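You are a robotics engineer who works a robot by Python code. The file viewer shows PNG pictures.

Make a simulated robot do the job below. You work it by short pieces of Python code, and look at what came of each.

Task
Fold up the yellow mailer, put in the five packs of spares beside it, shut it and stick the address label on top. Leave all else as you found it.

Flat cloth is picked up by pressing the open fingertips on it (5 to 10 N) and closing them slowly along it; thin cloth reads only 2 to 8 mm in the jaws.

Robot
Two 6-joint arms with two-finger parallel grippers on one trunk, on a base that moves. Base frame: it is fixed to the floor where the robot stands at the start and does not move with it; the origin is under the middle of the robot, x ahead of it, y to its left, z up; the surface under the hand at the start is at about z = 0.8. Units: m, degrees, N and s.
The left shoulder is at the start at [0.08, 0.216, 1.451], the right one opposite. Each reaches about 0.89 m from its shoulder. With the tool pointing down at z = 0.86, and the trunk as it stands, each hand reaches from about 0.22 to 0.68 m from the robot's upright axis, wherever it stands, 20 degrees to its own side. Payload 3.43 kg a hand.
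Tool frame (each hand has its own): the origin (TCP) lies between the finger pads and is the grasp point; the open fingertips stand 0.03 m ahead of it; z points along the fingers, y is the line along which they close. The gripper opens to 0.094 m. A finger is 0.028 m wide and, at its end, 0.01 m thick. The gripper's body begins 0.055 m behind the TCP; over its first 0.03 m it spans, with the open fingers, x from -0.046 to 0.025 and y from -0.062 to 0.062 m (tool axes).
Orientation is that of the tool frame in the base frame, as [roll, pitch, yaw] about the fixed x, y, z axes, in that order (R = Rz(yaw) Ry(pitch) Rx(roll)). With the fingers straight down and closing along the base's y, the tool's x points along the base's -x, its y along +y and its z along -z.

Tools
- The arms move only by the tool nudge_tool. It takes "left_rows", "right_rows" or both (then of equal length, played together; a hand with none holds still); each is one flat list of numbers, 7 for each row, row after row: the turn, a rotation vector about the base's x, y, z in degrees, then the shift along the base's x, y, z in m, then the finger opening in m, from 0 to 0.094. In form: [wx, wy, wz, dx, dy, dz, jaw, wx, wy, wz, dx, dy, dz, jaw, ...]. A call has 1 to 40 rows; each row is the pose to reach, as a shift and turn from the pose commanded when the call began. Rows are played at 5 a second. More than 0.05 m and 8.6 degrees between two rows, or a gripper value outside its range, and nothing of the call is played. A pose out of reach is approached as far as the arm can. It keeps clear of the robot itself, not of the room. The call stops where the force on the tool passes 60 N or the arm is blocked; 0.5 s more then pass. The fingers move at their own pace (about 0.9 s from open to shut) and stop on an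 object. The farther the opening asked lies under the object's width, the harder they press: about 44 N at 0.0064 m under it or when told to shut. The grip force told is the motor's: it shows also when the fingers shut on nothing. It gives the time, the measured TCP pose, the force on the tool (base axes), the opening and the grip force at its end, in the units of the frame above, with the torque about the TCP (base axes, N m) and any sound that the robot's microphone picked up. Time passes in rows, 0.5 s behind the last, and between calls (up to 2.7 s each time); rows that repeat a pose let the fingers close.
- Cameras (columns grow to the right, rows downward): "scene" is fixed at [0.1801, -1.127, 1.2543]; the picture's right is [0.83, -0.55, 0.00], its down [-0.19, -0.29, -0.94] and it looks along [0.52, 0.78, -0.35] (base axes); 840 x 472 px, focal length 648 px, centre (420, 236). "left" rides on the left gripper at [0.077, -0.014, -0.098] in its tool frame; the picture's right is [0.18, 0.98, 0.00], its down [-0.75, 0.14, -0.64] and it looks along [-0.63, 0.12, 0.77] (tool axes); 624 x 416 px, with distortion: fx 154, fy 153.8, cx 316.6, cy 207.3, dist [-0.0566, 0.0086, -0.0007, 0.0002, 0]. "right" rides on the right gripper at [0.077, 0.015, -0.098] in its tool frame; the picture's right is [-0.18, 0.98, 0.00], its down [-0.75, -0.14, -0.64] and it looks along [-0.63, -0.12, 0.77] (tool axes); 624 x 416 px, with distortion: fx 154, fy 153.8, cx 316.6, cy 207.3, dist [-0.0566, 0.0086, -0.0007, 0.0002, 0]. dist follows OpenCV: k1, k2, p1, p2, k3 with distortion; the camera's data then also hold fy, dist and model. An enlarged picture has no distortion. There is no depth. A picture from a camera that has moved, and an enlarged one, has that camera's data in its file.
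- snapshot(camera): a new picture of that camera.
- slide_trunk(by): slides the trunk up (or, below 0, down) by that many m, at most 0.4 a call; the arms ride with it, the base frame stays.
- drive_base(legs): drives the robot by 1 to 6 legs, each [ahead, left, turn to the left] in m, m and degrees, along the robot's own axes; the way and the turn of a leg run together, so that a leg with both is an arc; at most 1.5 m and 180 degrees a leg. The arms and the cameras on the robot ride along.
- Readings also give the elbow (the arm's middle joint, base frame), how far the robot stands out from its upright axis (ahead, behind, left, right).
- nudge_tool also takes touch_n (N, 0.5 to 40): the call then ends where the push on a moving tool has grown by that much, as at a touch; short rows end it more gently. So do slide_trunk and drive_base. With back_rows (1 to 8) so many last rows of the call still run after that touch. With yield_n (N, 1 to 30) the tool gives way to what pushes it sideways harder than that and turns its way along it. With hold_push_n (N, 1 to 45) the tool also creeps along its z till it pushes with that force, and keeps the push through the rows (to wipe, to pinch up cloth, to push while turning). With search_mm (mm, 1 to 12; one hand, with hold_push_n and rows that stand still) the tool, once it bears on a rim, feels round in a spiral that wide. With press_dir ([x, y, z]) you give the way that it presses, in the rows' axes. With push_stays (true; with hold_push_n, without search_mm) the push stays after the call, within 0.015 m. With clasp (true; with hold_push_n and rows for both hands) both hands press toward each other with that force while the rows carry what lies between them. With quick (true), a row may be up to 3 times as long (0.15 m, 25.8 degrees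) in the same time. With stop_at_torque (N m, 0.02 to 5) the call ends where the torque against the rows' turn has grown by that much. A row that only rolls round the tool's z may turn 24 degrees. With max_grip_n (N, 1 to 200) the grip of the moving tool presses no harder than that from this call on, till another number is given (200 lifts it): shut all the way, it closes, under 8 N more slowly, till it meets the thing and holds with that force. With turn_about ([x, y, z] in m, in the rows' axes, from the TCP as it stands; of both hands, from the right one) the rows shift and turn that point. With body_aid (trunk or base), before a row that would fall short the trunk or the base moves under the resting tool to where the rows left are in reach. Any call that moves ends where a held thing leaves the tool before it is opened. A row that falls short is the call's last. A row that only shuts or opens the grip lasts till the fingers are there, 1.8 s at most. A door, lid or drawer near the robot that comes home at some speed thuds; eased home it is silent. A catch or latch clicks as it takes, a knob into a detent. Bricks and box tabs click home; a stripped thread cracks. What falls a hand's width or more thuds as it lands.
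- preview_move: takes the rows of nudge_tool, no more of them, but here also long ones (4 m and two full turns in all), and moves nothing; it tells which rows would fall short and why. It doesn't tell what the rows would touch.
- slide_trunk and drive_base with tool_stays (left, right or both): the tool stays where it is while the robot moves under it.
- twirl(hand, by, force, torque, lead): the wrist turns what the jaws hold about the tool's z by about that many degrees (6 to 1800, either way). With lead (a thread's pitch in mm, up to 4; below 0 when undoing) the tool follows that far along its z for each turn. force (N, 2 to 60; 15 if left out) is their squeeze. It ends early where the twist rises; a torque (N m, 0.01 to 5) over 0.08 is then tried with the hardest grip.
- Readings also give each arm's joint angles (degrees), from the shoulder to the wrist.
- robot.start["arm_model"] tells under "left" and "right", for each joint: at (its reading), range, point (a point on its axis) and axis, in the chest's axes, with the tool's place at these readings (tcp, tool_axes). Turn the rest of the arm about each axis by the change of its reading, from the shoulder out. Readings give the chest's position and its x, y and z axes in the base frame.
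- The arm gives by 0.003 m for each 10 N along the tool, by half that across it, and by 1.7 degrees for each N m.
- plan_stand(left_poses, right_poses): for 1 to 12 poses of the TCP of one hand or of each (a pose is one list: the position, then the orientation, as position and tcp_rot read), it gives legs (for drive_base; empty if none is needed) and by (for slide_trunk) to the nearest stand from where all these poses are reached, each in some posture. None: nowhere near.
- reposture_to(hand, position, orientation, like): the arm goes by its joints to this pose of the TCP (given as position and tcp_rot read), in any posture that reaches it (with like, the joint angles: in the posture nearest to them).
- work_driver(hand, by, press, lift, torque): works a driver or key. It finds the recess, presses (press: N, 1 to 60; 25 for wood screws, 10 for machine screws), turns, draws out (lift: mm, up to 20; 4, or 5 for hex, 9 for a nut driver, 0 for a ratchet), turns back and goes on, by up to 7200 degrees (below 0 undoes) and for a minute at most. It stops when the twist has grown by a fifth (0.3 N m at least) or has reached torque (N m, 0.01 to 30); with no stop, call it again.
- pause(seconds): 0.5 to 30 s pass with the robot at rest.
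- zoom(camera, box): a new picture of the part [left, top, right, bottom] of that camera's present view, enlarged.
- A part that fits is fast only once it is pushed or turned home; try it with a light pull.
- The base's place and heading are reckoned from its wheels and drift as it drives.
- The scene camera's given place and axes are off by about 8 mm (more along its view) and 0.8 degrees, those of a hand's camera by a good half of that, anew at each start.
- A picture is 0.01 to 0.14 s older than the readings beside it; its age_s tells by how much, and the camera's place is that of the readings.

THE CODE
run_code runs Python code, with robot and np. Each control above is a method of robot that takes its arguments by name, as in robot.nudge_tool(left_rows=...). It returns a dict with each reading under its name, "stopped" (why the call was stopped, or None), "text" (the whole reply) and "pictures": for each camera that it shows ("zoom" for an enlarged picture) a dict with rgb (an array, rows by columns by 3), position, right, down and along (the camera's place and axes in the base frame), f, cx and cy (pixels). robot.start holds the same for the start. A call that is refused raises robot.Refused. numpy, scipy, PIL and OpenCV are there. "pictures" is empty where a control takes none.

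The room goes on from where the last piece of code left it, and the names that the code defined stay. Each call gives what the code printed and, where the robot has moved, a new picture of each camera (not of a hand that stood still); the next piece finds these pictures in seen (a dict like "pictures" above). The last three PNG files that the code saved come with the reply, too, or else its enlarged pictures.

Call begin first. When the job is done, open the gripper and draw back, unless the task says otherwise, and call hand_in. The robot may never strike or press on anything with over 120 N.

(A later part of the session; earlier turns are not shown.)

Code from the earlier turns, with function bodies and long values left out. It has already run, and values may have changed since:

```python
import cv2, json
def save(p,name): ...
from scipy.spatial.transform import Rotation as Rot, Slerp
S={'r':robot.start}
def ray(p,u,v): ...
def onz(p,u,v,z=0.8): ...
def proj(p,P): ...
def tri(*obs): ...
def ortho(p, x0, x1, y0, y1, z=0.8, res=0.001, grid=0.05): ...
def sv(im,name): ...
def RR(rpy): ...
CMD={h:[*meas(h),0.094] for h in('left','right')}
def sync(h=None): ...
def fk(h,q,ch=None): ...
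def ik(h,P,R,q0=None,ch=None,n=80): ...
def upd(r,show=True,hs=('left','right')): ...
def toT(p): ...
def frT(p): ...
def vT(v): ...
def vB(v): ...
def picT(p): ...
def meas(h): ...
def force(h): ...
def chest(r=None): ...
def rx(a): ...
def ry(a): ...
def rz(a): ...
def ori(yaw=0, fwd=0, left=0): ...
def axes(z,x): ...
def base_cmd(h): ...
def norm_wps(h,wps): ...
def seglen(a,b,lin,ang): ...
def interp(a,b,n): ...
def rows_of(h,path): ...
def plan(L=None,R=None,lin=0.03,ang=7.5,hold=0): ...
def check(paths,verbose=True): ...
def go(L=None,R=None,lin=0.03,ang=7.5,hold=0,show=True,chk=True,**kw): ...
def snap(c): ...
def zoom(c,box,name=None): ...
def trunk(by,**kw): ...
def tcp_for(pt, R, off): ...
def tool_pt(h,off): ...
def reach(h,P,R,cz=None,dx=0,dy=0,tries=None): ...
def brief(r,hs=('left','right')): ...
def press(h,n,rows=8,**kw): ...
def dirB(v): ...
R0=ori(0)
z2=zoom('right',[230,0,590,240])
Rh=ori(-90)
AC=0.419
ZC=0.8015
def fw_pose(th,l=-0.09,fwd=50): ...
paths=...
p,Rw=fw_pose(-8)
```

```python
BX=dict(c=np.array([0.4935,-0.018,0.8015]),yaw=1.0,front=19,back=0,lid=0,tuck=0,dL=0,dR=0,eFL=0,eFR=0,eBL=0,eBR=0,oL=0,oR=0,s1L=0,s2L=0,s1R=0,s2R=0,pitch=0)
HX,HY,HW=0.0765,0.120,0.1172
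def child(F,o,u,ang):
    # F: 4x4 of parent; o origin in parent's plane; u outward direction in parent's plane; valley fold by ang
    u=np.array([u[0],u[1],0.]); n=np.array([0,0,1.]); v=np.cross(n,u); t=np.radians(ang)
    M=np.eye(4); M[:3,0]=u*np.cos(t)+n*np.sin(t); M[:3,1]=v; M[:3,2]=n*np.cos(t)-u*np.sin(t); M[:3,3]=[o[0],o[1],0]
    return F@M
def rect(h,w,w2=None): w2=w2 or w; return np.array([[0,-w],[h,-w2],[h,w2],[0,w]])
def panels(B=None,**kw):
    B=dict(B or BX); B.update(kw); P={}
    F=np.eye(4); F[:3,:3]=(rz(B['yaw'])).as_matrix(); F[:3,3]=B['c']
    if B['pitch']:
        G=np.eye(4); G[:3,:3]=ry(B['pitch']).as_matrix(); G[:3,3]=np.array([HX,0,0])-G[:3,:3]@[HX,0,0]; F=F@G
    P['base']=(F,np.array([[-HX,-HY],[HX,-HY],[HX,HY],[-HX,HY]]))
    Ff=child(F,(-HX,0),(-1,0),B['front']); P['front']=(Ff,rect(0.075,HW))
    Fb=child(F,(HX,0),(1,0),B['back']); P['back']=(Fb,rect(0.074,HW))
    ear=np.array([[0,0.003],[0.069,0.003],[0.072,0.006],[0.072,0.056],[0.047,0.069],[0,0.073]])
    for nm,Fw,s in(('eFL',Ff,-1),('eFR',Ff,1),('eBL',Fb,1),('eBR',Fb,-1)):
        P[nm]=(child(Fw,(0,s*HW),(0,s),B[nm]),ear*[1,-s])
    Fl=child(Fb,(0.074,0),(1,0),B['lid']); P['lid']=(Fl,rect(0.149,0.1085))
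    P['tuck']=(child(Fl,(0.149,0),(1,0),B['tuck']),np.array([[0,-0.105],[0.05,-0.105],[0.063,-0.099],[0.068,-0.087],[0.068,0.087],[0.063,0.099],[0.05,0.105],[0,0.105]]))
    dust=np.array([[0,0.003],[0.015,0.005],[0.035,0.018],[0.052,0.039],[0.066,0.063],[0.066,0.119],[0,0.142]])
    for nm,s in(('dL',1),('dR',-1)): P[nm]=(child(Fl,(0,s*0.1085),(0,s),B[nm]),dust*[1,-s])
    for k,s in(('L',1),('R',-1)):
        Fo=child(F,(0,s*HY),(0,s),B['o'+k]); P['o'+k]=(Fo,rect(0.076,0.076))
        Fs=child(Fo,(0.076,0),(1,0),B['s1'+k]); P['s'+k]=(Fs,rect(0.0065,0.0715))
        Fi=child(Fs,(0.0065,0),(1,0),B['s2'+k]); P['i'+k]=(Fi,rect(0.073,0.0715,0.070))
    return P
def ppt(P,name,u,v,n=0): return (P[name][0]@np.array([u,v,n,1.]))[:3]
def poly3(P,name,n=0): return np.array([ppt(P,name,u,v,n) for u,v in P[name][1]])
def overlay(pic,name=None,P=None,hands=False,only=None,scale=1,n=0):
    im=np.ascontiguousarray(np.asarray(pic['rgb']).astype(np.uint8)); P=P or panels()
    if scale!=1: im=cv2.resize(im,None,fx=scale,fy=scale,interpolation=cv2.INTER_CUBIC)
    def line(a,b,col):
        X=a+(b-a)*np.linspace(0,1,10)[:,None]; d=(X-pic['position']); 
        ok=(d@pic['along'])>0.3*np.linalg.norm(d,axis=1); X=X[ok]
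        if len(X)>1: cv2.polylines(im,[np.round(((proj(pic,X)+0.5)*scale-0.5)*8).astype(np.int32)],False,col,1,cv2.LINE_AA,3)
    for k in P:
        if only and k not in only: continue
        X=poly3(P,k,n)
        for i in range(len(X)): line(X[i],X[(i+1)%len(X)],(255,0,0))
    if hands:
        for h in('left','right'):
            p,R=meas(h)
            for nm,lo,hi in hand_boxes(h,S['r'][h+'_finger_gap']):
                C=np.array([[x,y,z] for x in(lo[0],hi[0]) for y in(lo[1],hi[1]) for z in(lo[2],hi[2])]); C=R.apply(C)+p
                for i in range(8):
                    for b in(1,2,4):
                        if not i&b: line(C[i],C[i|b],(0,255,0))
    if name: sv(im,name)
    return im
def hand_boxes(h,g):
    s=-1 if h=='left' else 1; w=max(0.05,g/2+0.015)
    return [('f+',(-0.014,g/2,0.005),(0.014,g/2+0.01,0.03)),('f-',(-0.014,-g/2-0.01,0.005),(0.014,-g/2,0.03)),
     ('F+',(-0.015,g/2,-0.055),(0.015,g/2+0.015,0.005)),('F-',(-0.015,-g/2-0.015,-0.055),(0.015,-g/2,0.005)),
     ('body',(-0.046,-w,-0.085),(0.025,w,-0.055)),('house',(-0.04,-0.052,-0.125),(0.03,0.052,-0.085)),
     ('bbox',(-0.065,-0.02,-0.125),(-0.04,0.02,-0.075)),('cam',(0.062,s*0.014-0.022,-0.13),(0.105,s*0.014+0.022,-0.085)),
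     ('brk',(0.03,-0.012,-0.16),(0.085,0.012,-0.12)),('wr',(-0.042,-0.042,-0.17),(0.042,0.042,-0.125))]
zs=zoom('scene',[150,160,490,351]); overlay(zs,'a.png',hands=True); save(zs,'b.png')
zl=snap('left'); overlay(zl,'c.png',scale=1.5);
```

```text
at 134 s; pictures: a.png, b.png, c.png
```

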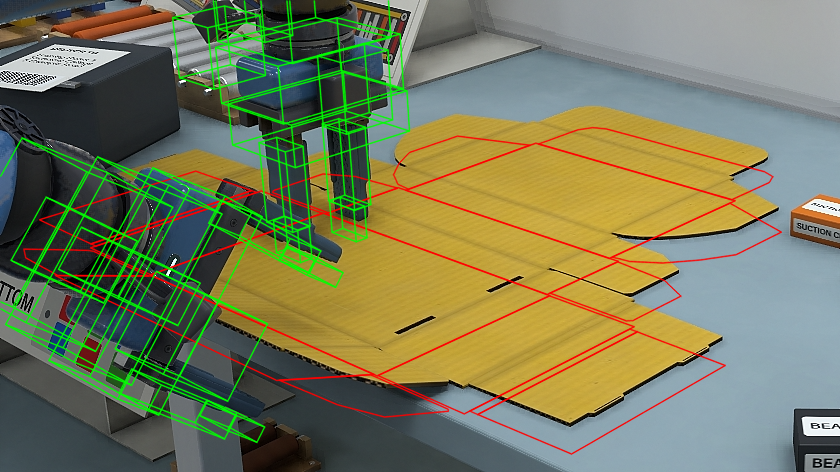

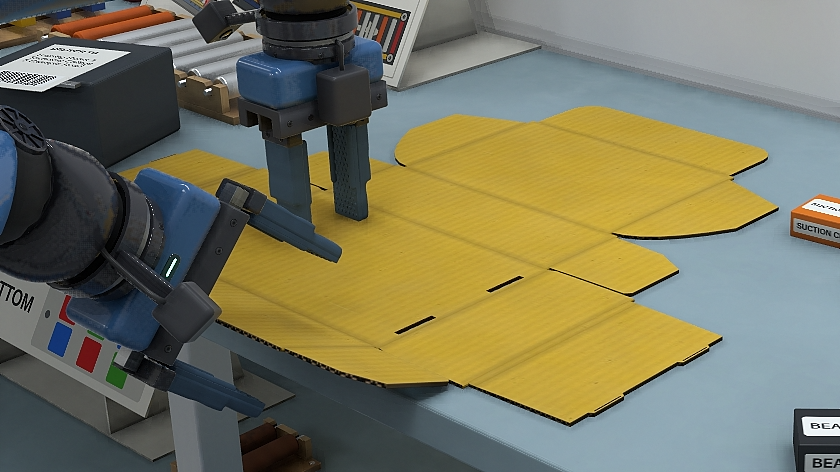

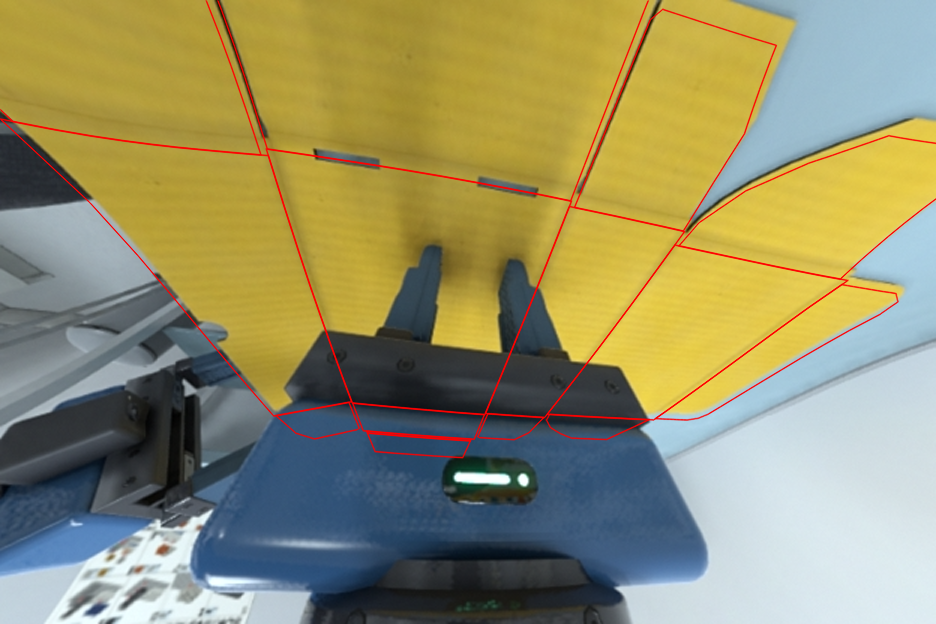

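```python
S['keep_right']=False
p,Rw=fw_pose(-8)
go(R=[(p+[-0.04,0,0.0],Rw),(p+[-0.04,-0.03,0.08],Rw),([0.45,-0.25,0.93],ori(45,15),0.0)],max_grip_n=10,show=False)
go(L=[(meas('left')[0]+[0,0,0.03],None),([0.52,0.05,0.90],None,0.0)],max_grip_n=10,show=False)
F0=panels()['base'][0]
SL=[(F0@np.array([x,y,0.0015,1]))[:3] for x in(-0.04,0.04) for y in(0.113,-0.113)]
def find_slot(c,X):
    p=snap(c); d=X-p['position']
    if d@p['along']<0.35*np.linalg.norm(d): return None
    u,v=proj(p,X)[0]
    if not(45<u<579 and 30<v<215): return None
    z=zoom(c,[max(0,u-52),max(0,v-35),min(624,u+52),v+35])
    res=0.0002; x0,x1,y0,y1=X[0]-0.027,X[0]+0.027,X[1]-0.016,X[1]+0.016
    im=ortho(z,x0,x1,y0,y1,z=0.803,res=res,grid=0).astype(float)
    yel=(im[...,0]+im[...,1])/2-im[...,2]; m=(yel<0.5*np.median(yel)).astype(np.uint8)
    n,lab,st,cen=cv2.connectedComponentsWithStats(m)
    for i in range(1,n):
        if 135<st[i,3]<175 and 12<st[i,2]<45 and st[i,4]>2000:
            Y=np.array([x1-cen[i][1]*res,y1-cen[i][0]*res,0.803]); d=Y-z['position']; d/=np.linalg.norm(d)
            return Y,d,z['position']
OBS=[]
def collect(h):
    tp,tR=meas(h); out=[]
    for i,X in enumerate(SL):
        o=find_slot(h,X)
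        if o: OBS.append((h,i,o[1],o[2],tp,tR)); out.append((i,np.round(o[0][:2]-X[:2],4)))
    print(h,out)
for P_,R_ in(([0.52,0.05,0.90],ori(-90)),([0.50,0.15,0.90],ori(-90,0)),([0.50,0.12,0.92],ori(-45,10)),([0.50,0.08,0.90],ori(0,10)),([0.52,0.12,0.88],ori(40,0)),([0.50,0.10,0.98],ori(0,25))):
    go(L=[(P_,R_)],show=False,hold=2); collect('left')
go(L=[([0.50,0.22,1.0],ori(0,25))],show=False)
for P_,R_ in(([0.50,-0.18,0.90],ori(90)),([0.52,-0.07,0.90],ori(90)),([0.50,-0.15,0.92],ori(45,10)),([0.50,-0.10,0.90],ori(0,10)),([0.52,-0.15,0.88],ori(-40,0)),([0.50,-0.12,0.98],ori(0,25))):
    go(R=[(P_,R_)],show=False,hold=2); collect('right')
```

```text
left [(0, array([0.0013, 0.0075])), (2, array([0.0002, 0.0073]))]
left [(0, array([0.0009, 0.0098]))]
left [(0, array([-0.0021,  0.0077])), (1, array([-0.0022,  0.0122])), (2, array([-0.0034,  0.008 ]))]
left [(0, array([-0.0005,  0.0033])), (1, array([-0.0011,  0.0046])), (3, array([-0.002 ,  0.0052]))]
left [(0, array([0.002 , 0.0023])), (2, array([0.0014, 0.0021]))]
left [(0, array([0.0011, 0.003 ])), (2, array([0.0005, 0.0027])), (3, array([0.0001, 0.0032]))]
right [(1, array([0.004 , 0.0047]))]
right [(1, array([0.0033, 0.0041])), (3, array([0.0042, 0.0049]))]
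right [(0, array([0.0017, 0.0003])), (1, array([0.0037, 0.0023]))]
right [(0, array([0.0019, 0.0018])), (1, array([0.0043, 0.0008])), (2, array([0.0019, 0.002 ]))]
right [(1, array([0.0014, 0.0015])), (3, array([0.0021, 0.0024]))]
right [(1, array([0.0024, 0.0017])), (2, array([0.0011, 0.003 ])), (3, array([0.0034, 0.0019]))]
at 163 s; pictures: scene, right, left, 221_zoom.png, 223_zoom.png, 225_zoom.png
```

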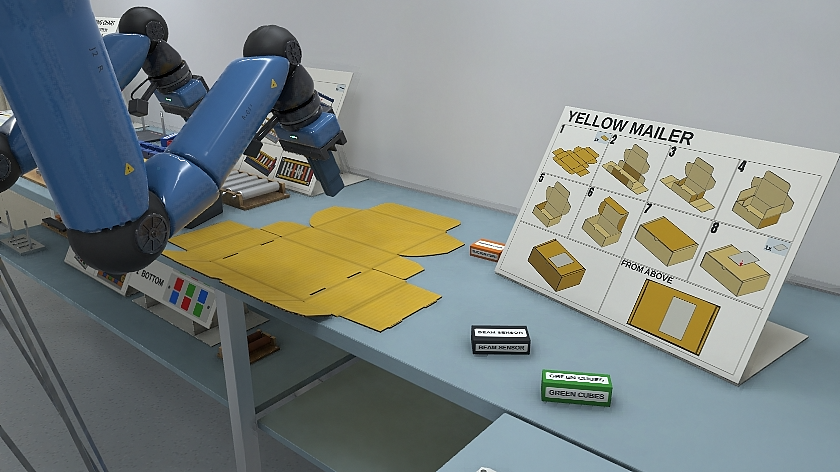

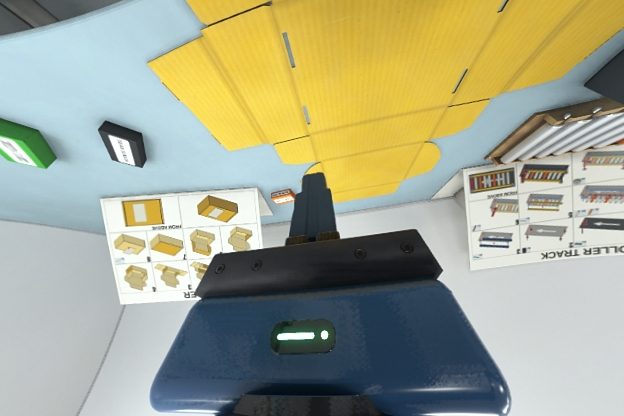

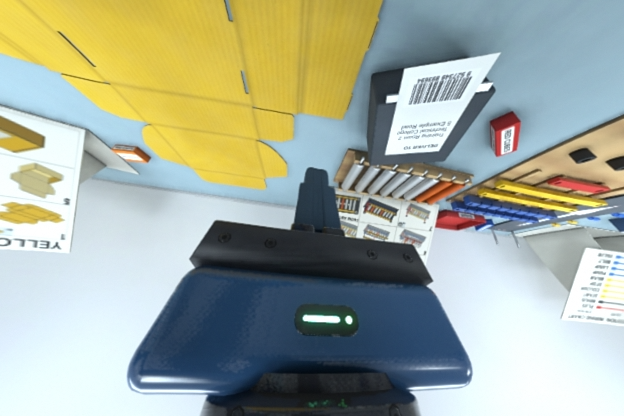

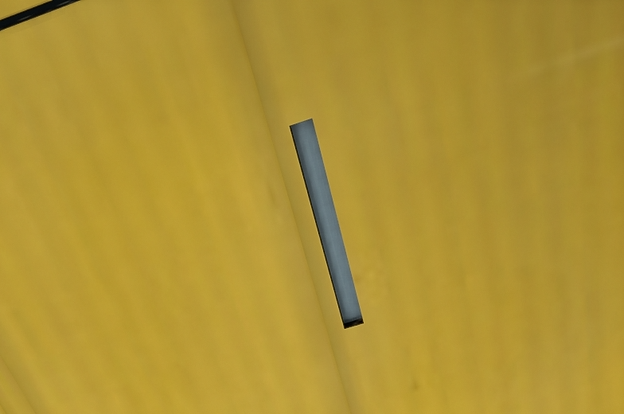

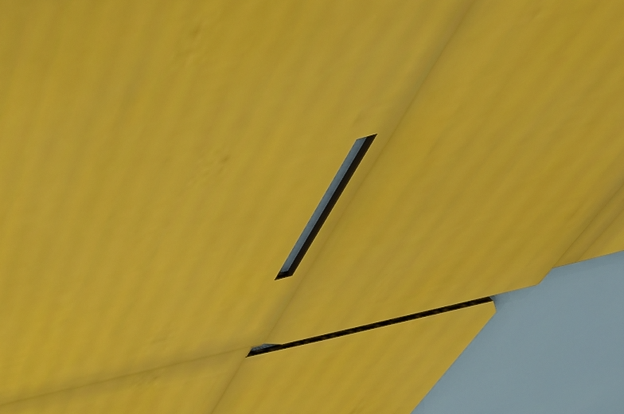

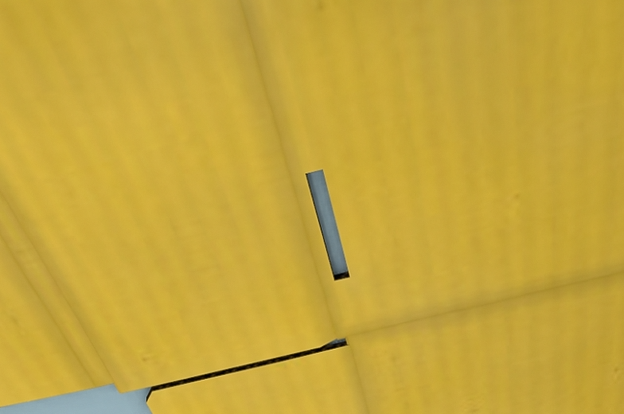

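```python
from scipy.optimize import least_squares
def res(x):
    out=[]
    cx,cy,yaw,sx,sy=x[12:17]
    for h,i,d,o,tp,tR in OBS:
        k=0 if h=='left' else 6
        o2=o+tR.apply(x[k:k+3]); d2=Rot.from_rotvec(tR.apply(x[k+3:k+6])).apply(d)
        X=np.array([cx,cy,0.803])+rz(yaw).apply([(-sx,-sx,sx,sx)[i],(sy,-sy,sy,-sy)[i],0])
        v=X-o2; out+=list((v-d2*(v@d2))/0.0005)
    for k in(0,6): out+=list(x[k:k+3]/0.004)+list(x[k+3:k+6]/0.008)
    return np.array(out)
x0=np.r_[np.zeros(12),0.4935,-0.018,1,0.04,0.113]
f=least_squares(res,x0,x_scale=np.r_[np.ones(14)*0.001,0.1,0.001,0.001]); x=f.x
print(x, np.sqrt(np.mean(f.fun[:-12]**2))*0.5,'mm')
print(np.sqrt(np.diag(np.linalg.inv(f.jac.T@f.jac))))
CAL={'left':(x[0:3],x[3:6]),'right':(x[6:9],x[9:12])}
BX['c']=np.array([x[12],x[13],0.8015]); BX['yaw']=x[14]; SLX,SLY=x[15:17]
def fix(c,q):
    if c in('left','right'):
        tp,tR=meas(c); q['position']=q['position']+tR.apply(CAL[c][0]); Rr=Rot.from_rotvec(tR.apply(CAL[c][1]))
    elif 'scene' in CAL:
        q['position']=q['position']+CAL[c][0]; Rr=Rot.from_rotvec(CAL[c][1])
    else: return q
    for k in('right','down','along'): q[k]=Rr.apply(q[k])
    return q
def snap(c): return fix(c,picT(robot.snapshot(camera=c)['pictures'][c]))
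def zoom(c,box,name=None):
    z=robot.zoom(camera=c,box=[int(b) for b in box])['pictures']['zoom']
    if name: save(z,name)
    return fix(c,picT(z))
z2=zoom('right',[140,0,470,220]); overlay(z2,'a.png',scale=2,n=0.0015)
z3=zoom('left',[60,0,390,220]); overlay(z3,'b.png',scale=2,n=0.0015)
zs=zoom('scene',[150,160,490,351],'c.png')
```

```text
[-0.0002 -0.0002 -0.0046 -0.0099 -0.0077 -0.0035  0.0029  0.0018 -0.0004 -0.0018 -0.0094  0.0064  0.4958 -0.0134  1.0154  0.0405  0.1139] 0.444745061478222 mm
[0.0007 0.0008 0.0006 0.0031 0.0029 0.0016 0.0007 0.0008 0.0006 0.0031 0.0028 0.0016 0.0002 0.0002 0.0723 0.0001 0.0001]
at 163 s; pictures: a.png, b.png, c.png
```

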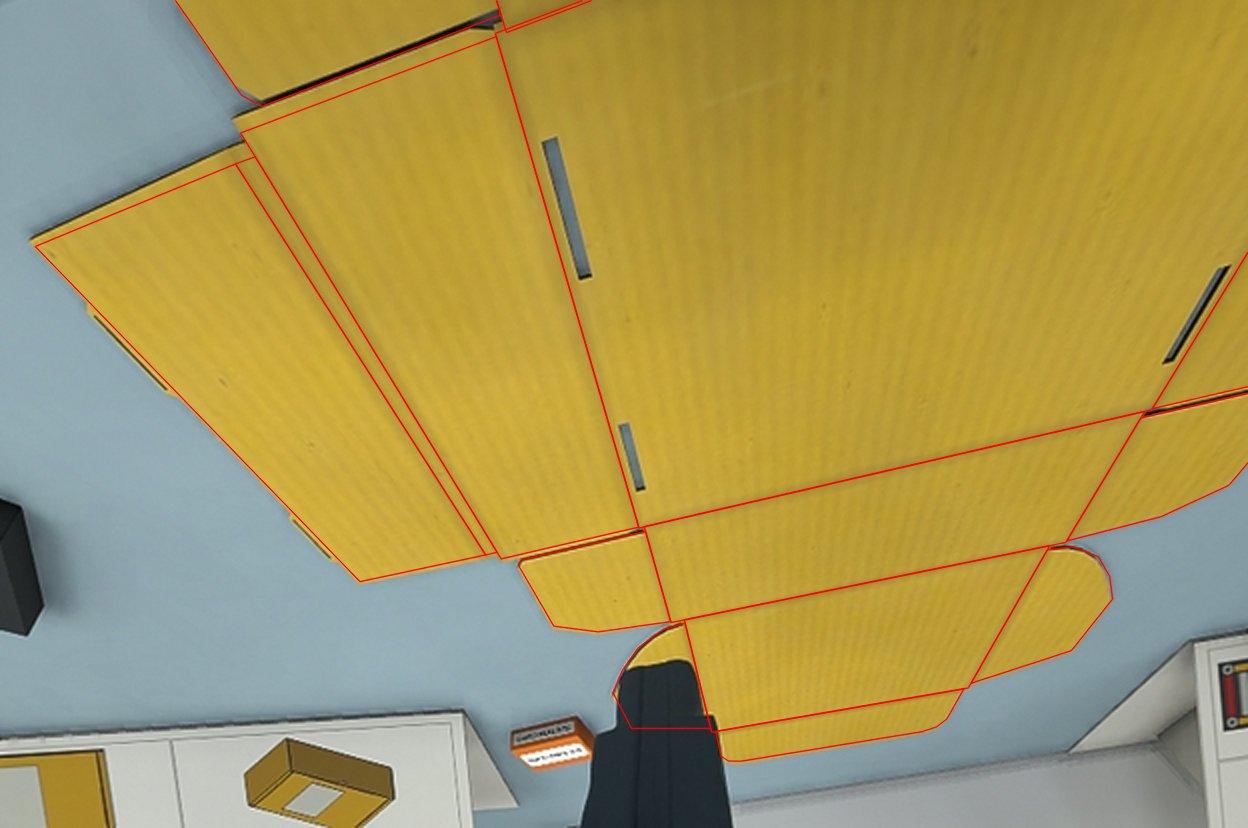

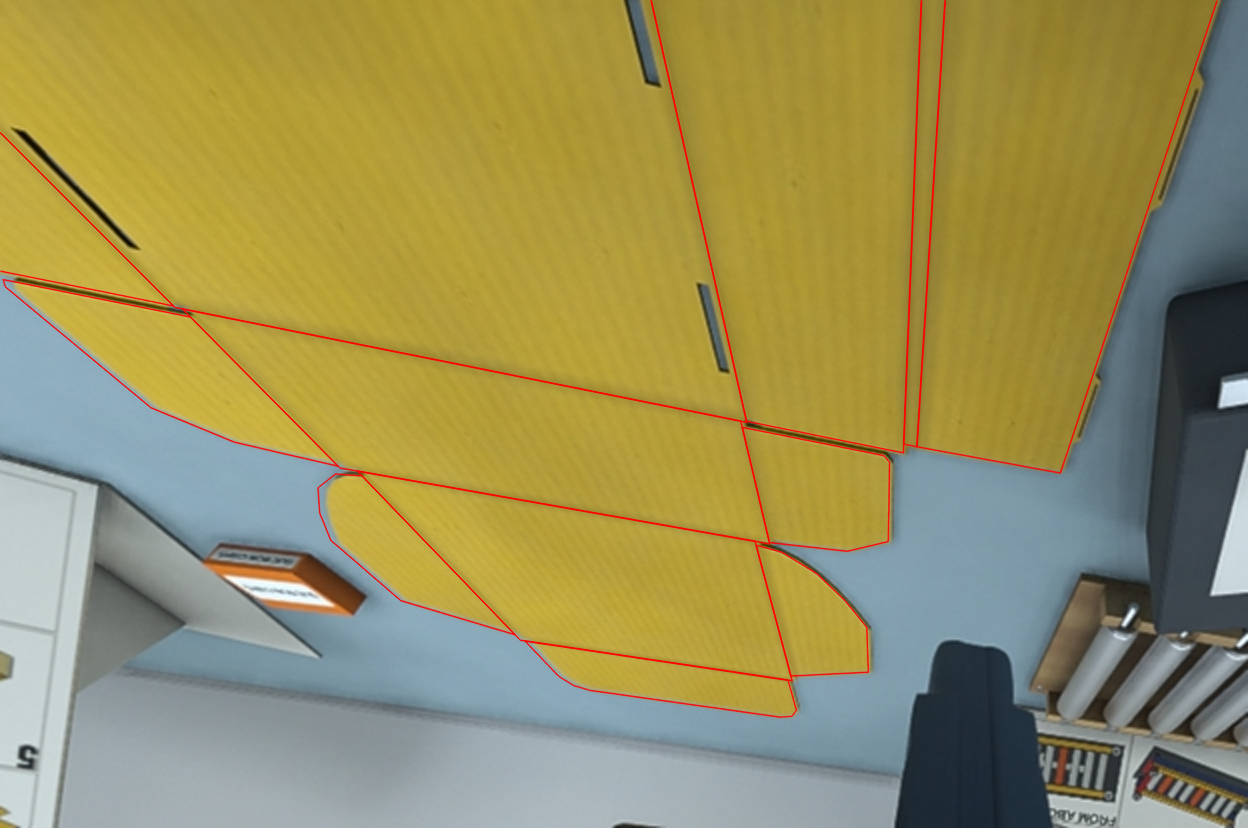

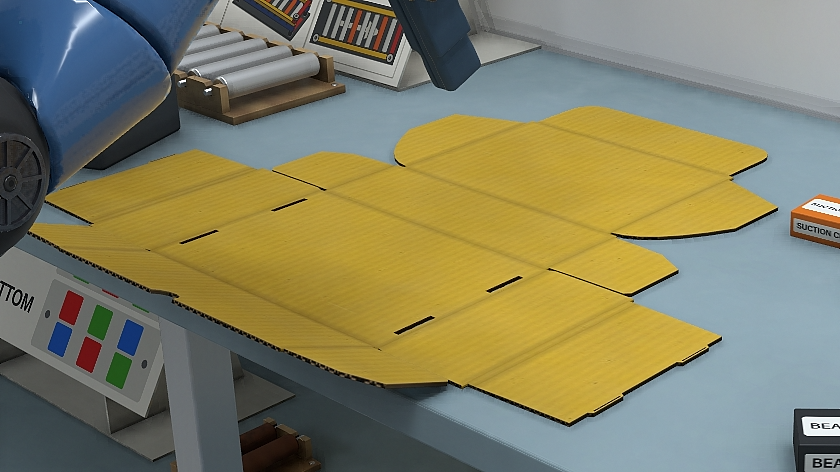

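```python
P=panels(); n_=0.0015
pts=[(ppt(P,'base',-SLX,SLY,n_),(199,237)),(ppt(P,'base',SLX,SLY,n_),(289,205)),(ppt(P,'base',-SLX,-SLY,n_),(415,325)),(ppt(P,'base',SLX,-SLY,n_),(504,284)),
(ppt(P,'iR',0.073,-0.0705,n_),(569,421)),(ppt(P,'iR',0.073,0.0705,n_),(722,337)),(ppt(P,'dR',0.066,0.119,n_),(778,207)),(ppt(P,'iL',0.073,-0.0705,n_),(197,149)),(ppt(P,'iL',0.073,0.0705,n_),(45,201)),(ppt(P,'eBR',0.072,0.056,n_),(678,269))]
def res(x):
    q=dict(zs); q['position']=zs['position']+x[:3]
    for k in('right','down','along'): q[k]=Rot.from_rotvec(x[3:]).apply(zs[k])
    return np.r_[(proj(q,np.array([p for p,u in pts]))-np.array([u for p,u in pts])).ravel(),x[:3]/0.015,x[3:]/0.02]
f=least_squares(res,np.zeros(6),x_scale=0.001); print(f.x,np.round(f.fun,1))
CAL['scene']=(f.x[:3],f.x[3:])
def panel_cloud(P,step=0.005):
    from matplotlib.path import Path
    out={}
    for k,(F,poly) in P.items():
        lo,hi=poly.min(0),poly.max(0); U,V=np.meshgrid(np.arange(lo[0],hi[0],step*2),np.arange(lo[1],hi[1],step*2)); G=np.c_[U.ravel(),V.ravel()]
        G=G[Path(poly).contains_points(G)]; E=[poly[i]+(poly[(i+1)%len(poly)]-poly[i])*t for i in range(len(poly)) for t in np.linspace(0,1,2+int(np.linalg.norm(poly[(i+1)%len(poly)]-poly[i])/step))]
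        G=np.vstack([G,E]); out[k]=(np.c_[G,np.zeros(len(G)),np.ones(len(G))]@F.T)[:,:3]
    return out
try: import matplotlib
except Exception as e:
    print('no mpl')
    def panel_cloud(P,step=0.005):
        out={}
        for k,(F,poly) in P.items():
            lo,hi=poly.min(0),poly.max(0); U,V=np.meshgrid(np.arange(lo[0],hi[0],step*2),np.arange(lo[1],hi[1],step*2)); G=np.c_[U.ravel(),V.ravel()]
            G=np.array([g for g in G if cv2.pointPolygonTest((poly*1000).astype(np.float32),(float(g[0]*1000),float(g[1]*1000)),False)>=0]).reshape(-1,2)
            E=[poly[i]+(poly[(i+1)%len(poly)]-poly[i])*t for i in range(len(poly)) for t in np.linspace(0,1,2+int(np.linalg.norm(poly[(i+1)%len(poly)]-poly[i])/step))]
            G=np.vstack([G,E]); out[k]=(np.c_[G,np.zeros(len(G)),np.ones(len(G))]@F.T)[:,:3]
        return out
def boxcloud(c,yaw,size,z0,z1,step=0.01):
    g=[np.linspace(-s/2,s/2,int(s/step)+2) for s in size]; Z=np.linspace(z0,z1,int((z1-z0)/step)+2)
    X=np.array([[x,y,z] for x in g[0] for y in g[1] for z in Z if abs(x)>=size[0]/2-1e-9 or abs(y)>=size[1]/2-1e-9 or z>=z1-1e-9])
    return rz(yaw).apply(X)+[c[0],c[1],0]
ENV={'disp':boxcloud((0.505,0.35),21,(0.15,0.125),0.8,0.885),'rollers':boxcloud((0.68,0.455),0,(0.135,0.33),0.8,0.835,0.015)}
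def sdbox(X,lo,hi):
    q=np.maximum(np.array(lo)-X,X-np.array(hi)); return np.linalg.norm(np.maximum(q,0),axis=1)+np.minimum(q.max(1),0)
def sdcap(X,a,b,r):
    t=np.clip((X-a)@(b-a)/((b-a)@(b-a)),0,1); return np.linalg.norm(X-a-t[:,None]*(b-a),axis=1)-r
def clear(h,p,R,g,P=None,cz=None,q0=None,top=3,cl=None,dx=0,dy=0):
    cl=dict(cl or panel_cloud(P or panels())); cl.update(ENV); q,e,pts=reach(h,p,R,cz,dx,dy,q0); out=[]
    for k,X in cl.items():
        Y=R.inv().apply(X-p)
        for nm,lo,hi in hand_boxes(h,g): out.append((sdbox(Y,lo,hi).min()-0.0015,nm,k))
        out.append((sdcap(X,pts[4],pts[5],0.055).min(),'fore',k)); out.append((sdcap(X,pts[3],pts[4],0.065).min(),'elb',k))
    for nm,lo,hi in hand_boxes(h,g):
        C=np.array([[x,y,z] for x in np.linspace(lo[0],hi[0],3) for y in np.linspace(lo[1],hi[1],3) for z in np.linspace(lo[2],hi[2],3)]); C=R.apply(C)+p
        out.append((sdbox(C,(0.392,-2,0.76),(1,2,0.8)).min(),nm,'table'))
    out.append((sdbox(pts[5:6],(0.392,-2,0.76),(1,2,0.8)).min()-0.055,'wrist','table'))
    out.sort(); best={}
    for d,a,b in out:
        a=a if a[0] not in 'fF' or a=='fore' else a[0]
        best.setdefault(a,(round(d*1000),b))
    return round(e,4),np.round(q).astype(int).tolist(),dict(list(best.items())[:top])
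def hand_cloud(h,p,R,g,cz=None):
    C=[np.array([[x,y,z] for x in np.linspace(lo[0],hi[0],4) for y in np.linspace(lo[1],hi[1],4) for z in np.linspace(lo[2],hi[2],4)]) for nm,lo,hi in hand_boxes(h,g)]
    C=R.apply(np.vstack(C))+p; q,e,pts=reach(h,p,R,cz)
    D=np.array([[x,y,z] for x in(-1,0,1) for y in(-1,0,1) for z in(-1,0,1) if(x,y,z)!=(0,0,0)],float); D/=np.linalg.norm(D,axis=1)[:,None]
    return np.vstack([C]+[pts[3]+(pts[5]-pts[3])*t+0.055*D for t in np.linspace(0,1,12)])
zs=zoom('scene',[100,0,520,330]); overlay(zs,'a.png',hands=True,scale=1.5)
for cz in(1.377,1.42):
  for l in(0.03,0.06):
    for pit in(40,50,60):
        print(cz,l,pit,clear('left',np.array([0.612,l,0.833]),ori(-90),0.03,panels(pitch=pit,back=pit,front=26),cz,top=5))
```

```text
[-0.0054 -0.0077 -0.0046  0.0001  0.0082  0.0002] [ 1.7  1.   2.1  0.7 -0.6 -0.   0.7 -0.1 -0.4  1.1 -0.2 -1.5 -0.5 -0.3  0.6  1.4 -2.9 -2.4 -0.3  0.2 -0.4 -0.5 -0.3  0.   0.4  0. ]
no mpl
1.377 0.03 40 (np.float64(0.0), [-19, 39, 0, 43, 0, -82, -71], {'f': (0, 'back'), 'F': (25, 'back'), 'elb': (35, 'front'), 'fore': (41, 'front'), 'body': (58, 'base')})
1.377 0.03 50 (np.float64(0.0), [-19, 39, 0, 43, 0, -82, -71], {'f': (0, 'back'), 'fore': (14, 'front'), 'elb': (23, 'front'), 'F': (23, 'base'), 'body': (46, 'base')})
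1.377 0.03 60 (np.float64(0.0), [-19, 39, 0, 43, 0, -82, -71], {'fore': (-8, 'front'), 'f': (0, 'back'), 'F': (21, 'base'), 'body': (33, 'base'), 'elb': (33, 'front')})
1.377 0.06 40 (np.float64(0.0), [-16, 36, 0, 48, 0, -84, -74], {'f': (0, 'back'), 'F': (25, 'back'), 'elb': (30, 'front'), 'fore': (35, 'front'), 'body': (59, 'base')})
1.377 0.06 50 (np.float64(0.0), [-16, 36, 0, 48, 0, -84, -74], {'f': (0, 'back'), 'fore': (8, 'front'), 'elb': (20, 'front'), 'F': (24, 'base'), 'body': (47, 'base')})
1.377 0.06 60 (np.float64(0.0), [-16, 36, 0, 48, 0, -84, -74], {'fore': (-13, 'front'), 'f': (0, 'back'), 'F': (22, 'base'), 'body': (33, 'base'), 'elb': (34, 'front')})
1.42 0.03 40 (np.float64(0.0002), [-19, 47, 0, 20, 0, -67, -71], {'f': (0, 'back'), 'F': (25, 'back'), 'body': (58, 'base'), 'house': (80, 'base'), 'fore': (87, 'front')})
1.42 0.03 50 (np.float64(0.0002), [-19, 47, 0, 20, 0, -67, -71], {'f': (0, 'back'), 'F': (23, 'base'), 'body': (46, 'base'), 'fore': (53, 'front'), 'house': (64, 'base')})
1.42 0.03 60 (np.float64(0.0002), [-19, 47, 0, 20, 0, -67, -71], {'f': (0, 'back'), 'F': (21, 'base'), 'fore': (23, 'front'), 'body': (33, 'base'), 'house': (46, 'base')})
1.42 0.06 40 (np.float64(0.0), [-16, 41, 0, 31, 0, -72, -74], {'f': (0, 'back'), 'F': (25, 'back'), 'body': (59, 'base'), 'fore': (72, 'front'), 'elb': (72, 'front')})
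1.42 0.06 50 (np.float64(0.0), [-16, 41, 0, 31, 0, -72, -74], {'f': (0, 'back'), 'F': (24, 'base'), 'fore': (40, 'front'), 'body': (47, 'base'), 'elb': (55, 'front')})
1.42 0.06 60 (np.float64(0.0), [-16, 41, 0, 31, 0, -72, -74], {'f': (0, 'back'), 'fore': (12, 'front'), 'F': (22, 'base'), 'body': (33, 'base'), 'house': (47, 'base')})
at 163 s; pictures: a.png
```

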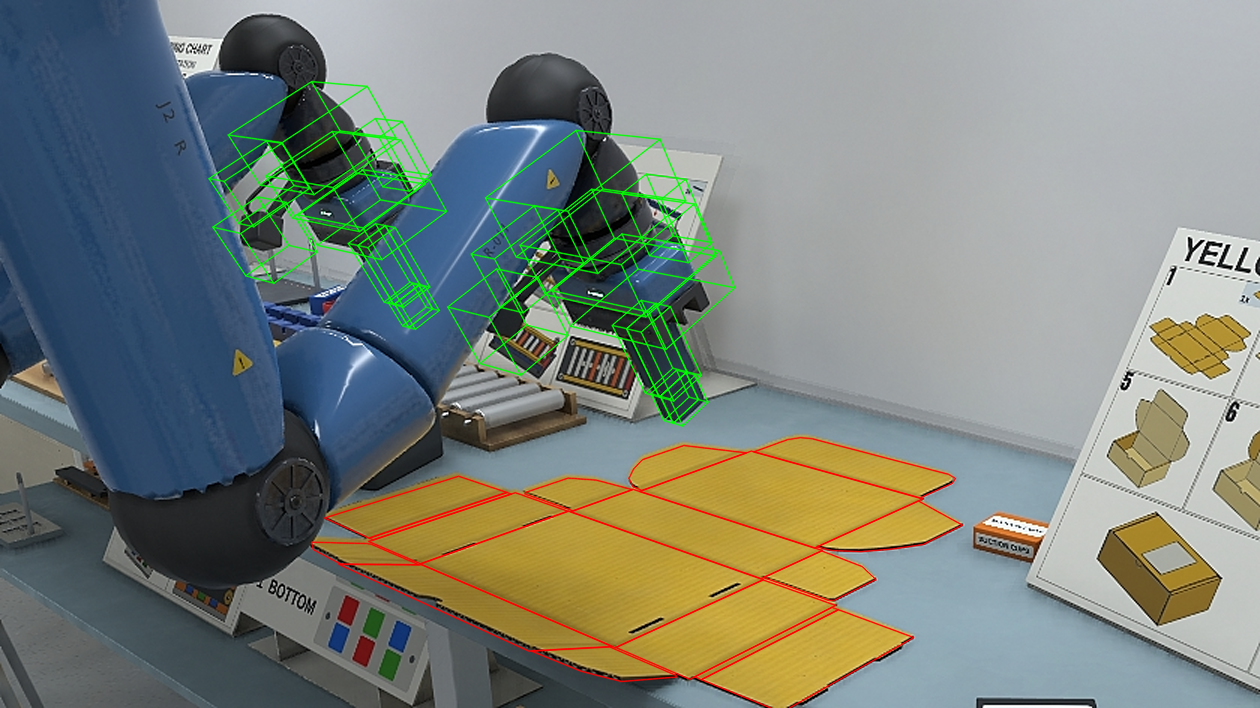

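```python
trunk(1.41-chest()[0][2],tool_stays='both')
Rh=ori(-90)
go(L=[([0.56,0.12,0.93],ori(-45,5),0.03),([0.606,0.04,0.88],Rh),([0.606,0.04,0.845],Rh)],max_grip_n=200)
go(L=[([0.606,0.04,0.82],Rh)],lin=0.002,touch_n=3)
press('left',25)
def base_up(th,fr=26,fwd=55,y=-0.08):
    P=panels(pitch=th,back=th,front=fr); R=ori(90,fwd)
    return tcp_for(ppt(P,'front',0.057,-y,-0.0015),R,[0,-0.01,0.03]),R
for th in(0,20,40,55):
    print(th,clear('right',*base_up(th),0.0,panels(pitch=th,back=th,front=26),top=4), clear('right',*base_up(th),0.0,cl={'L':hand_cloud('left',*meas('left'),0.03)},top=2)[2])
print(base_up(0,5))
```

```text
L [0.5037 0.2225 0.9987] z [ 0.43  0.   -0.9 ] x [-0.9  -0.   -0.43] F [0.2 0.5 0.2] M [0.03 0.   0.02] gap 0.0002 g 25.5
  R [ 0.4991 -0.1213  0.9804] z [ 0.42  0.   -0.91] x [-0.91  0.   -0.42] F [-0.5  0.4 -0.6] M [-0.   -0.01 -0.05] gap 0.0002 g 34.2
  travel [-0.742, 0.098] chest [-0.0015 -0.0004  1.4089]
  L [0.6041 0.0402 0.846 ] z [-0.  0. -1.] x [0. 1. 0.] F [0.2 0.2 0. ] M [ 0.02 -0.02 -0.01] gap 0.03 g 0.1
  L [0.6059 0.0384 0.8339] z [-0.  0. -1.] x [0. 1. 0.] F [0.2 0.2 1. ] M [-0.02  0.01  0.  ] gap 0.03 g 0.1
  STOPPED stopped in row 9 (left hand): the force on the tool changed by as much as was asked; the commanded pose now li
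  L [0.6056 0.0384 0.8336] z [ 0.  0. -1.] x [-0.  1.  0.] F [-5.6  3.9 24.6] M [ 0.03  0.19 -0.01] gap 0.03 g 0.1
0 (np.float64(0.0), [-52, -29, 0, 103, -57, -50, -9], {'f': (-3, 'front'), 'F': (5, 'front'), 'body': (65, 'front'), 'bbox': (85, 'front')}) {'f': (33, 'table'), 'F': (58, 'table')}
20 (np.float64(0.0), [-46, -30, 0, 116, -47, -53, -26], {'f': (0, 'front'), 'F': (6, 'front'), 'body': (65, 'front'), 'bbox': (85, 'front')}) {'f': (79, 'table'), 'F': (95, 'table')}
40 (np.float64(0.0), [-37, -25, 0, 124, -37, -56, -44], {'f': (1, 'front'), 'F': (10, 'front'), 'body': (68, 'front'), 'bbox': (88, 'front')}) {'body': (117, 'L'), 'bbox': (121, 'L')}
55 (np.float64(0.0), [-31, -18, 0, 125, -29, -60, -55], {'f': (2, 'front'), 'F': (15, 'front'), 'body': (71, 'front'), 'bbox': (91, 'front')}) {'body': (89, 'L'), 'bbox': (91, 'L')}
(array([ 0.3335, -0.0957,  0.814 ]), Rotation.from_matrix(array([[ 0.    , -0.5736,  0.8192],
                            [-1.    ,  0.    ,  0.    ],
                            [-0.    , -0.8192, -0.5736]])))
at 172 s; pictures: scene, right, left
```

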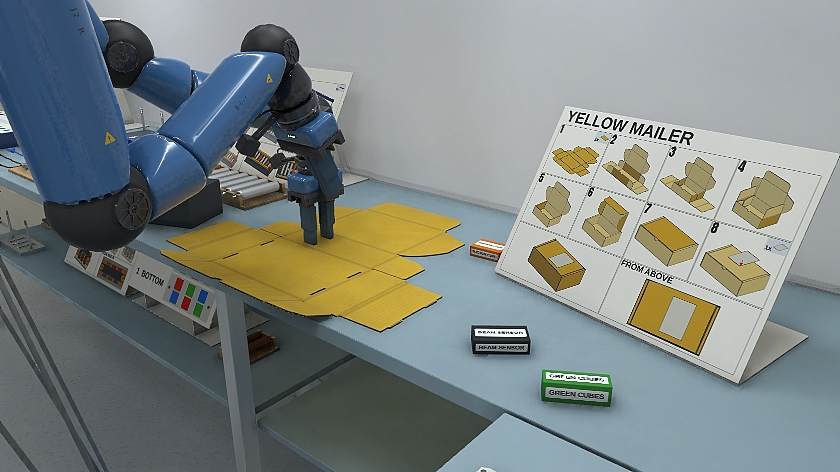

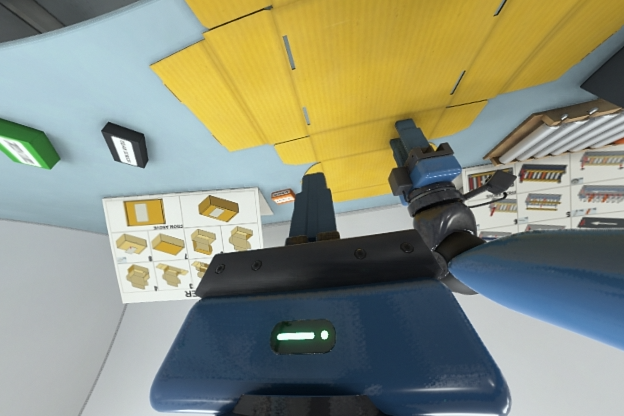

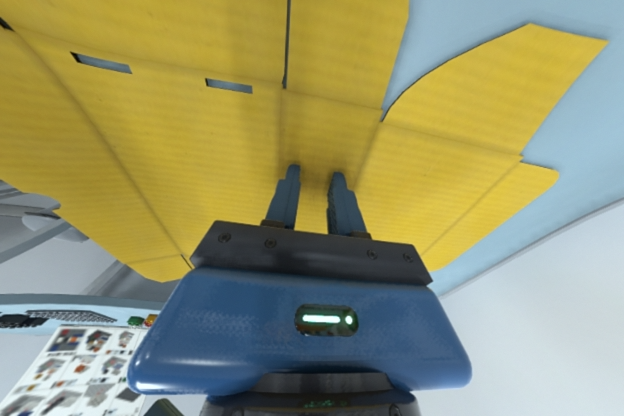

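```python
p,Rw=base_up(0,5)
go(R=[([0.40,-0.16,0.94],ori(45,40)),([0.305,-0.12,0.88],Rw),(p+[-0.03,0,0.0],Rw),(p,Rw)],hold=1)
S['keep_right']=True
go(R=[base_up(0,20),base_up(3,26)]+[base_up(t) for t in(10,20,30)],lin=0.01,hold=3)
zs=zoom('scene',[100,60,520,330]); overlay(zs,'a.png',panels(pitch=30,back=30,front=26),scale=1.3);
```

```text
R [ 0.3056 -0.1034  0.8314] z [ 0.82 -0.   -0.57] x [-0. -1. -0.] F [0.8 0.9 0.4] M [ 0.    0.   -0.01] gap 0.0002 g 34.0
   right hand out of reach, approached as far as the arm can: row 17 (row 17: the arm would meet the robot's body; short by 0.023 m and 0.0 degrees)
  R [ 0.3517 -0.1036  0.9528] z [ 0.82 -0.   -0.57] x [-0. -1.  0.] F [-0.2  0.5 -0.5] M [-0.01  0.01  0.02] gap 0.0002 g 33.6
at 180 s; pictures: scene, right, a.png
```

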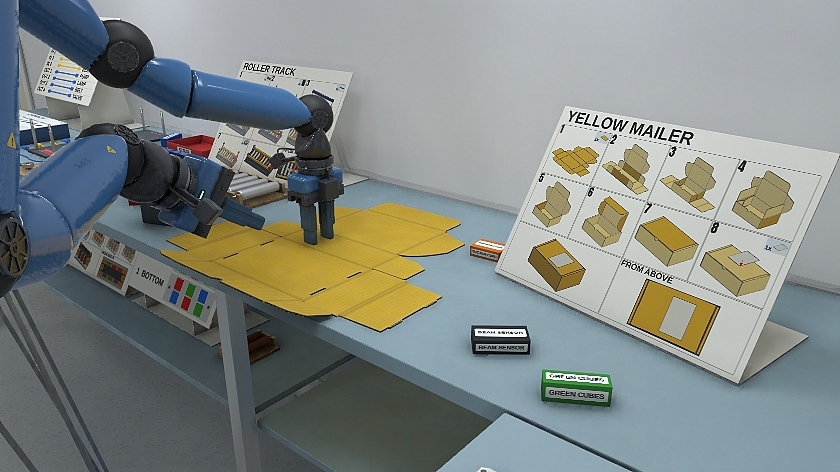

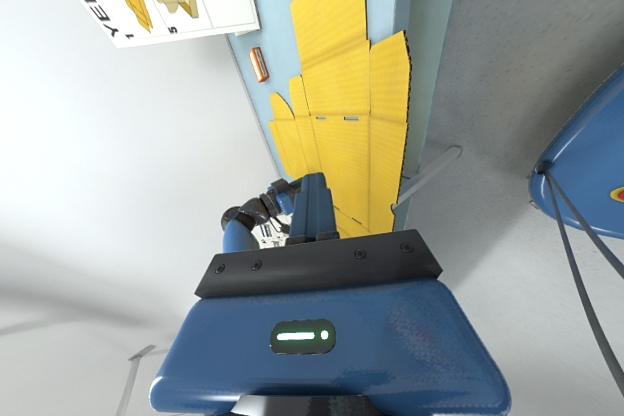

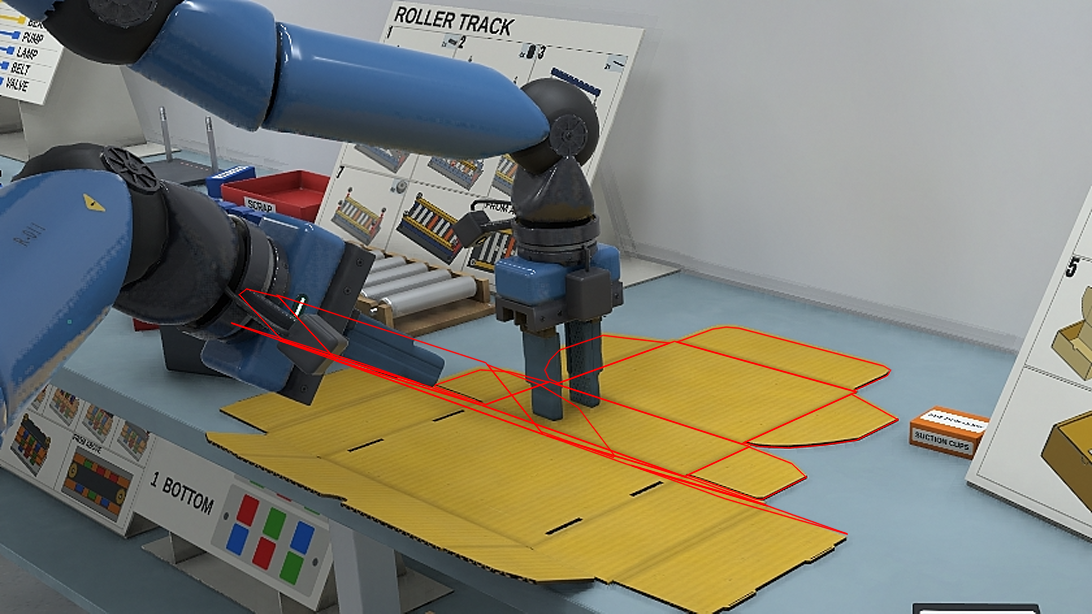

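```python
S['keep_right']=False; sync('right')
def go(L=None,R=None,lin=0.03,ang=7.5,hold=0,show=True,chk=True,**kw):
    paths=plan(L,R,lin,ang,hold)
    if chk and not check(paths,False): raise RuntimeError('ik check failed')
    n=len(next(iter(paths.values())))
    for s in range(0,n,40):
        args={h+'_rows':rows_of(h,paths[h][s:s+40]) for h in paths}
        if chk:
            pv=robot.preview_move(**args); S['pv']=pv
            if 'short by' in pv['text'] or 'would meet' in pv['text']: print(pv['text']); raise RuntimeError('preview short')
        r=robot.nudge_tool(**args,**kw); S['r']=r
        for h in paths:
            last=paths[h][s:s+40][-1]; CMD[h]=[last[0],last[1],last[2]]
        short='out of reach' in r['text']
        if r['stopped'] or short or 'hold_push_n' in kw or 'yield_n' in kw:
            for h in paths:
                p,Rm=meas(h); f=force(h); z=Rm.as_matrix()[:,2]; fz=f@z
                CMD[h][0]=p-0.0003*fz*z-0.00015*(f-fz*z); CMD[h][1]=Rm
            if short or (r['stopped'] and 'as much as was asked' not in r['stopped']):
                brief(r,tuple(paths)); raise RuntimeError('fell short or stopped')
            if r['stopped']: break
    if show: brief(r,tuple(paths))
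    return r
def base_up(th,fr=26,fwd=55,y=-0.07):
    P=panels(pitch=th,back=th,front=fr); R=rz(28)*ori(90,fwd)
    return tcp_for(ppt(P,'front',0.054,-y,-0.0015),R,[0.007,-0.01,0.03]),R
for th in(0,20,40,55):
    print(th,clear('right',*base_up(th),0.0,panels(pitch=th,back=th,front=26),top=4))
p,Rw=base_up(0,3)
print(p,clear('right',p+[-0.04,0,0.04],Rw,0.0),clear('right',p,Rw,0.0))
go(R=[([0.32,-0.12,0.92],Rw),(p+[-0.04,0,0.04],Rw),(p+[-0.04,0,0.0],Rw),(p,Rw)],hold=1)
print(S['pv']['text'])
```

```text
0 (np.float64(0.0002), [-20, -33, 0, 104, 21, -18, -114], {'f': (-4, 'front'), 'F': (-2, 'front'), 'body': (49, 'front'), 'cam': (65, 'eFR')})
20 (np.float64(0.0), [-18, -33, 0, 118, 17, -31, -110], {'F': (0, 'front'), 'f': (0, 'front'), 'body': (50, 'front'), 'cam': (65, 'eFR')})
40 (np.float64(0.0), [-14, -27, 0, 125, 17, -45, -110], {'f': (1, 'front'), 'F': (4, 'front'), 'body': (53, 'front'), 'cam': (67, 'eFR')})
55 (np.float64(0.0), [-12, -20, 0, 125, 17, -53, -110], {'f': (1, 'front'), 'F': (9, 'front'), 'body': (57, 'front'), 'cam': (69, 'eFR')})
[ 0.3365 -0.0937  0.8118] (np.float64(0.0001), [-31, -40, 0, 111, -8, -16, -81], {'f': (24, 'front'), 'F': (47, 'front'), 'body': (99, 'front')}) (np.float64(0.0001), [-21, -32, 0, 100, 23, -15, -116], {'F': (-1, 'front'), 'f': (7, 'front'), 'body': (43, 'front')})
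  IK right worst 0.0002 row 0 / 12 [-41. -36.   0. 127. -38. -48. -41.] maxstep 38
Traceback (most recent call last):
  File "code33", line 32, in <module>
    go(R=[([0.32,-0.12,0.92],Rw),(p+[-0.04,0,0.04],Rw),(p+[-0.04,0,0.0],Rw),(p,Rw)],hold=1)
    ~~^^^^^^^^^^^^^^^^^^^^^^^^^^^^^^^^^^^^^^^^^^^^^^^^^^^^^^^^^^^^^^^^^^^^^^^^^^^^^^^^^^^^^
  File "code33", line 5, in go
    if chk and not check(paths,False): raise RuntimeError('ik check failed')
                                       ^^^^^^^^^^^^^^^^^^^^^^^^^^^^^^^^^^^^^
RuntimeError: ik check failed
at 180 s; pictures: none, as the robot has not moved
```

```python
def base_up(th,fr=26,fwd=48,y=-0.08):
    P=panels(pitch=th,back=th,front=fr); R=rz(10)*ori(90,fwd)
    return tcp_for(ppt(P,'front',0.056,-y,-0.0015),R,[0.0,-0.01,0.03]),R
for th in(0,20,40,55):
    print(th,clear('right',*base_up(th),0.0,panels(pitch=th,back=th,front=26),top=4))
p,Rw=base_up(0,-3)
print(p,clear('right',p+[-0.035,0,0.04],Rw,0.0),clear('right',p,Rw,0.0))
go(R=[([0.325,-0.12,0.92],Rw),(p+[-0.035,-0.01,0.04],Rw),(p+[-0.025,-0.01,0.0],Rw),(p,Rw)],hold=1)
print(S['pv']['text'])
```

```text
0 (np.float64(0.0001), [-38, -31, 0, 108, -34, -38, -43], {'f': (-6, 'front'), 'F': (3, 'front'), 'body': (61, 'front'), 'bbox': (89, 'front')})
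20 (np.float64(0.0001), [-33, -31, 0, 121, -23, -47, -57], {'f': (-1, 'front'), 'F': (3, 'front'), 'body': (61, 'front'), 'bbox': (89, 'front')})
40 (np.float64(0.0), [-27, -25, 0, 128, -15, -57, -71], {'f': (0, 'front'), 'F': (5, 'front'), 'body': (63, 'front'), 'bbox': (91, 'front')})
55 (np.float64(0.0001), [-22, -17, 0, 128, -10, -64, -77], {'f': (1, 'front'), 'F': (10, 'front'), 'body': (66, 'front'), 'bbox': (94, 'front')})
[ 0.3363 -0.1007  0.8097] (np.float64(0.0), [-49, -36, 0, 113, -42, -45, -29], {'f': (19, 'front'), 'F': (44, 'front'), 'body': (102, 'front')}) (np.float64(0.0001), [-39, -30, 0, 103, -39, -35, -37], {'F': (3, 'front'), 'f': (11, 'front'), 'body': (50, 'front')})
  R [ 0.3354 -0.101   0.8098] z [ 0.73  0.13 -0.67] x [ 0.18 -0.98  0.01] F [-0.1  0.9  0. ] M [-0.02  0.03 -0.03] gap 0.0002 g 34.4
every row is in reach
at 182 s; pictures: scene, right
```

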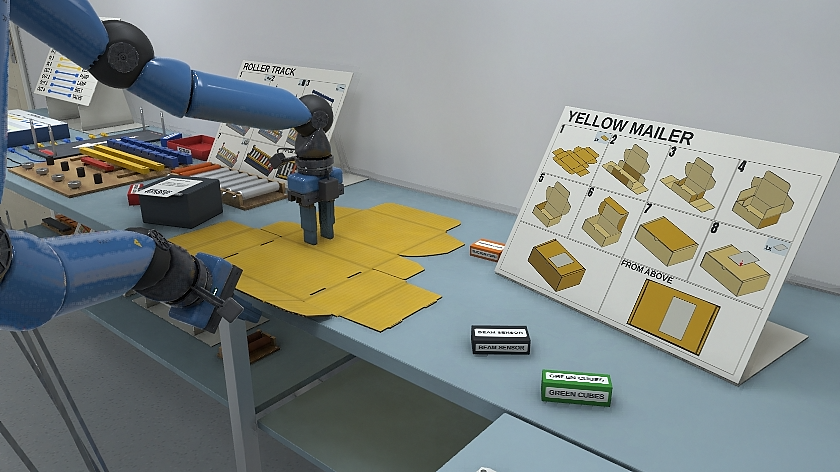

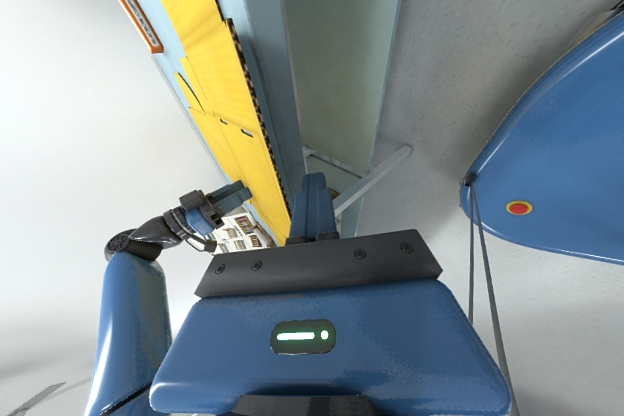

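```python
S['keep_right']=True
go(R=[base_up(0,18),base_up(3,26)]+[base_up(t) for t in(10,20,28,35)],lin=0.01,hold=3)
zs=zoom('scene',[100,60,520,330]); overlay(zs,'a.png',panels(pitch=35,back=35,front=26),scale=1.3); print(force('left'))
```

```text
R [ 0.3905 -0.1001  0.9496] z [ 0.73  0.13 -0.67] x [ 0.18 -0.98  0.01] F [-2.   0.8 -0.9] M [-0.01  0.08  0.03] gap 0.0002 g 33.9
[-3.814   4.8387 25.    ]
at 187 s; pictures: scene, right, a.png
```

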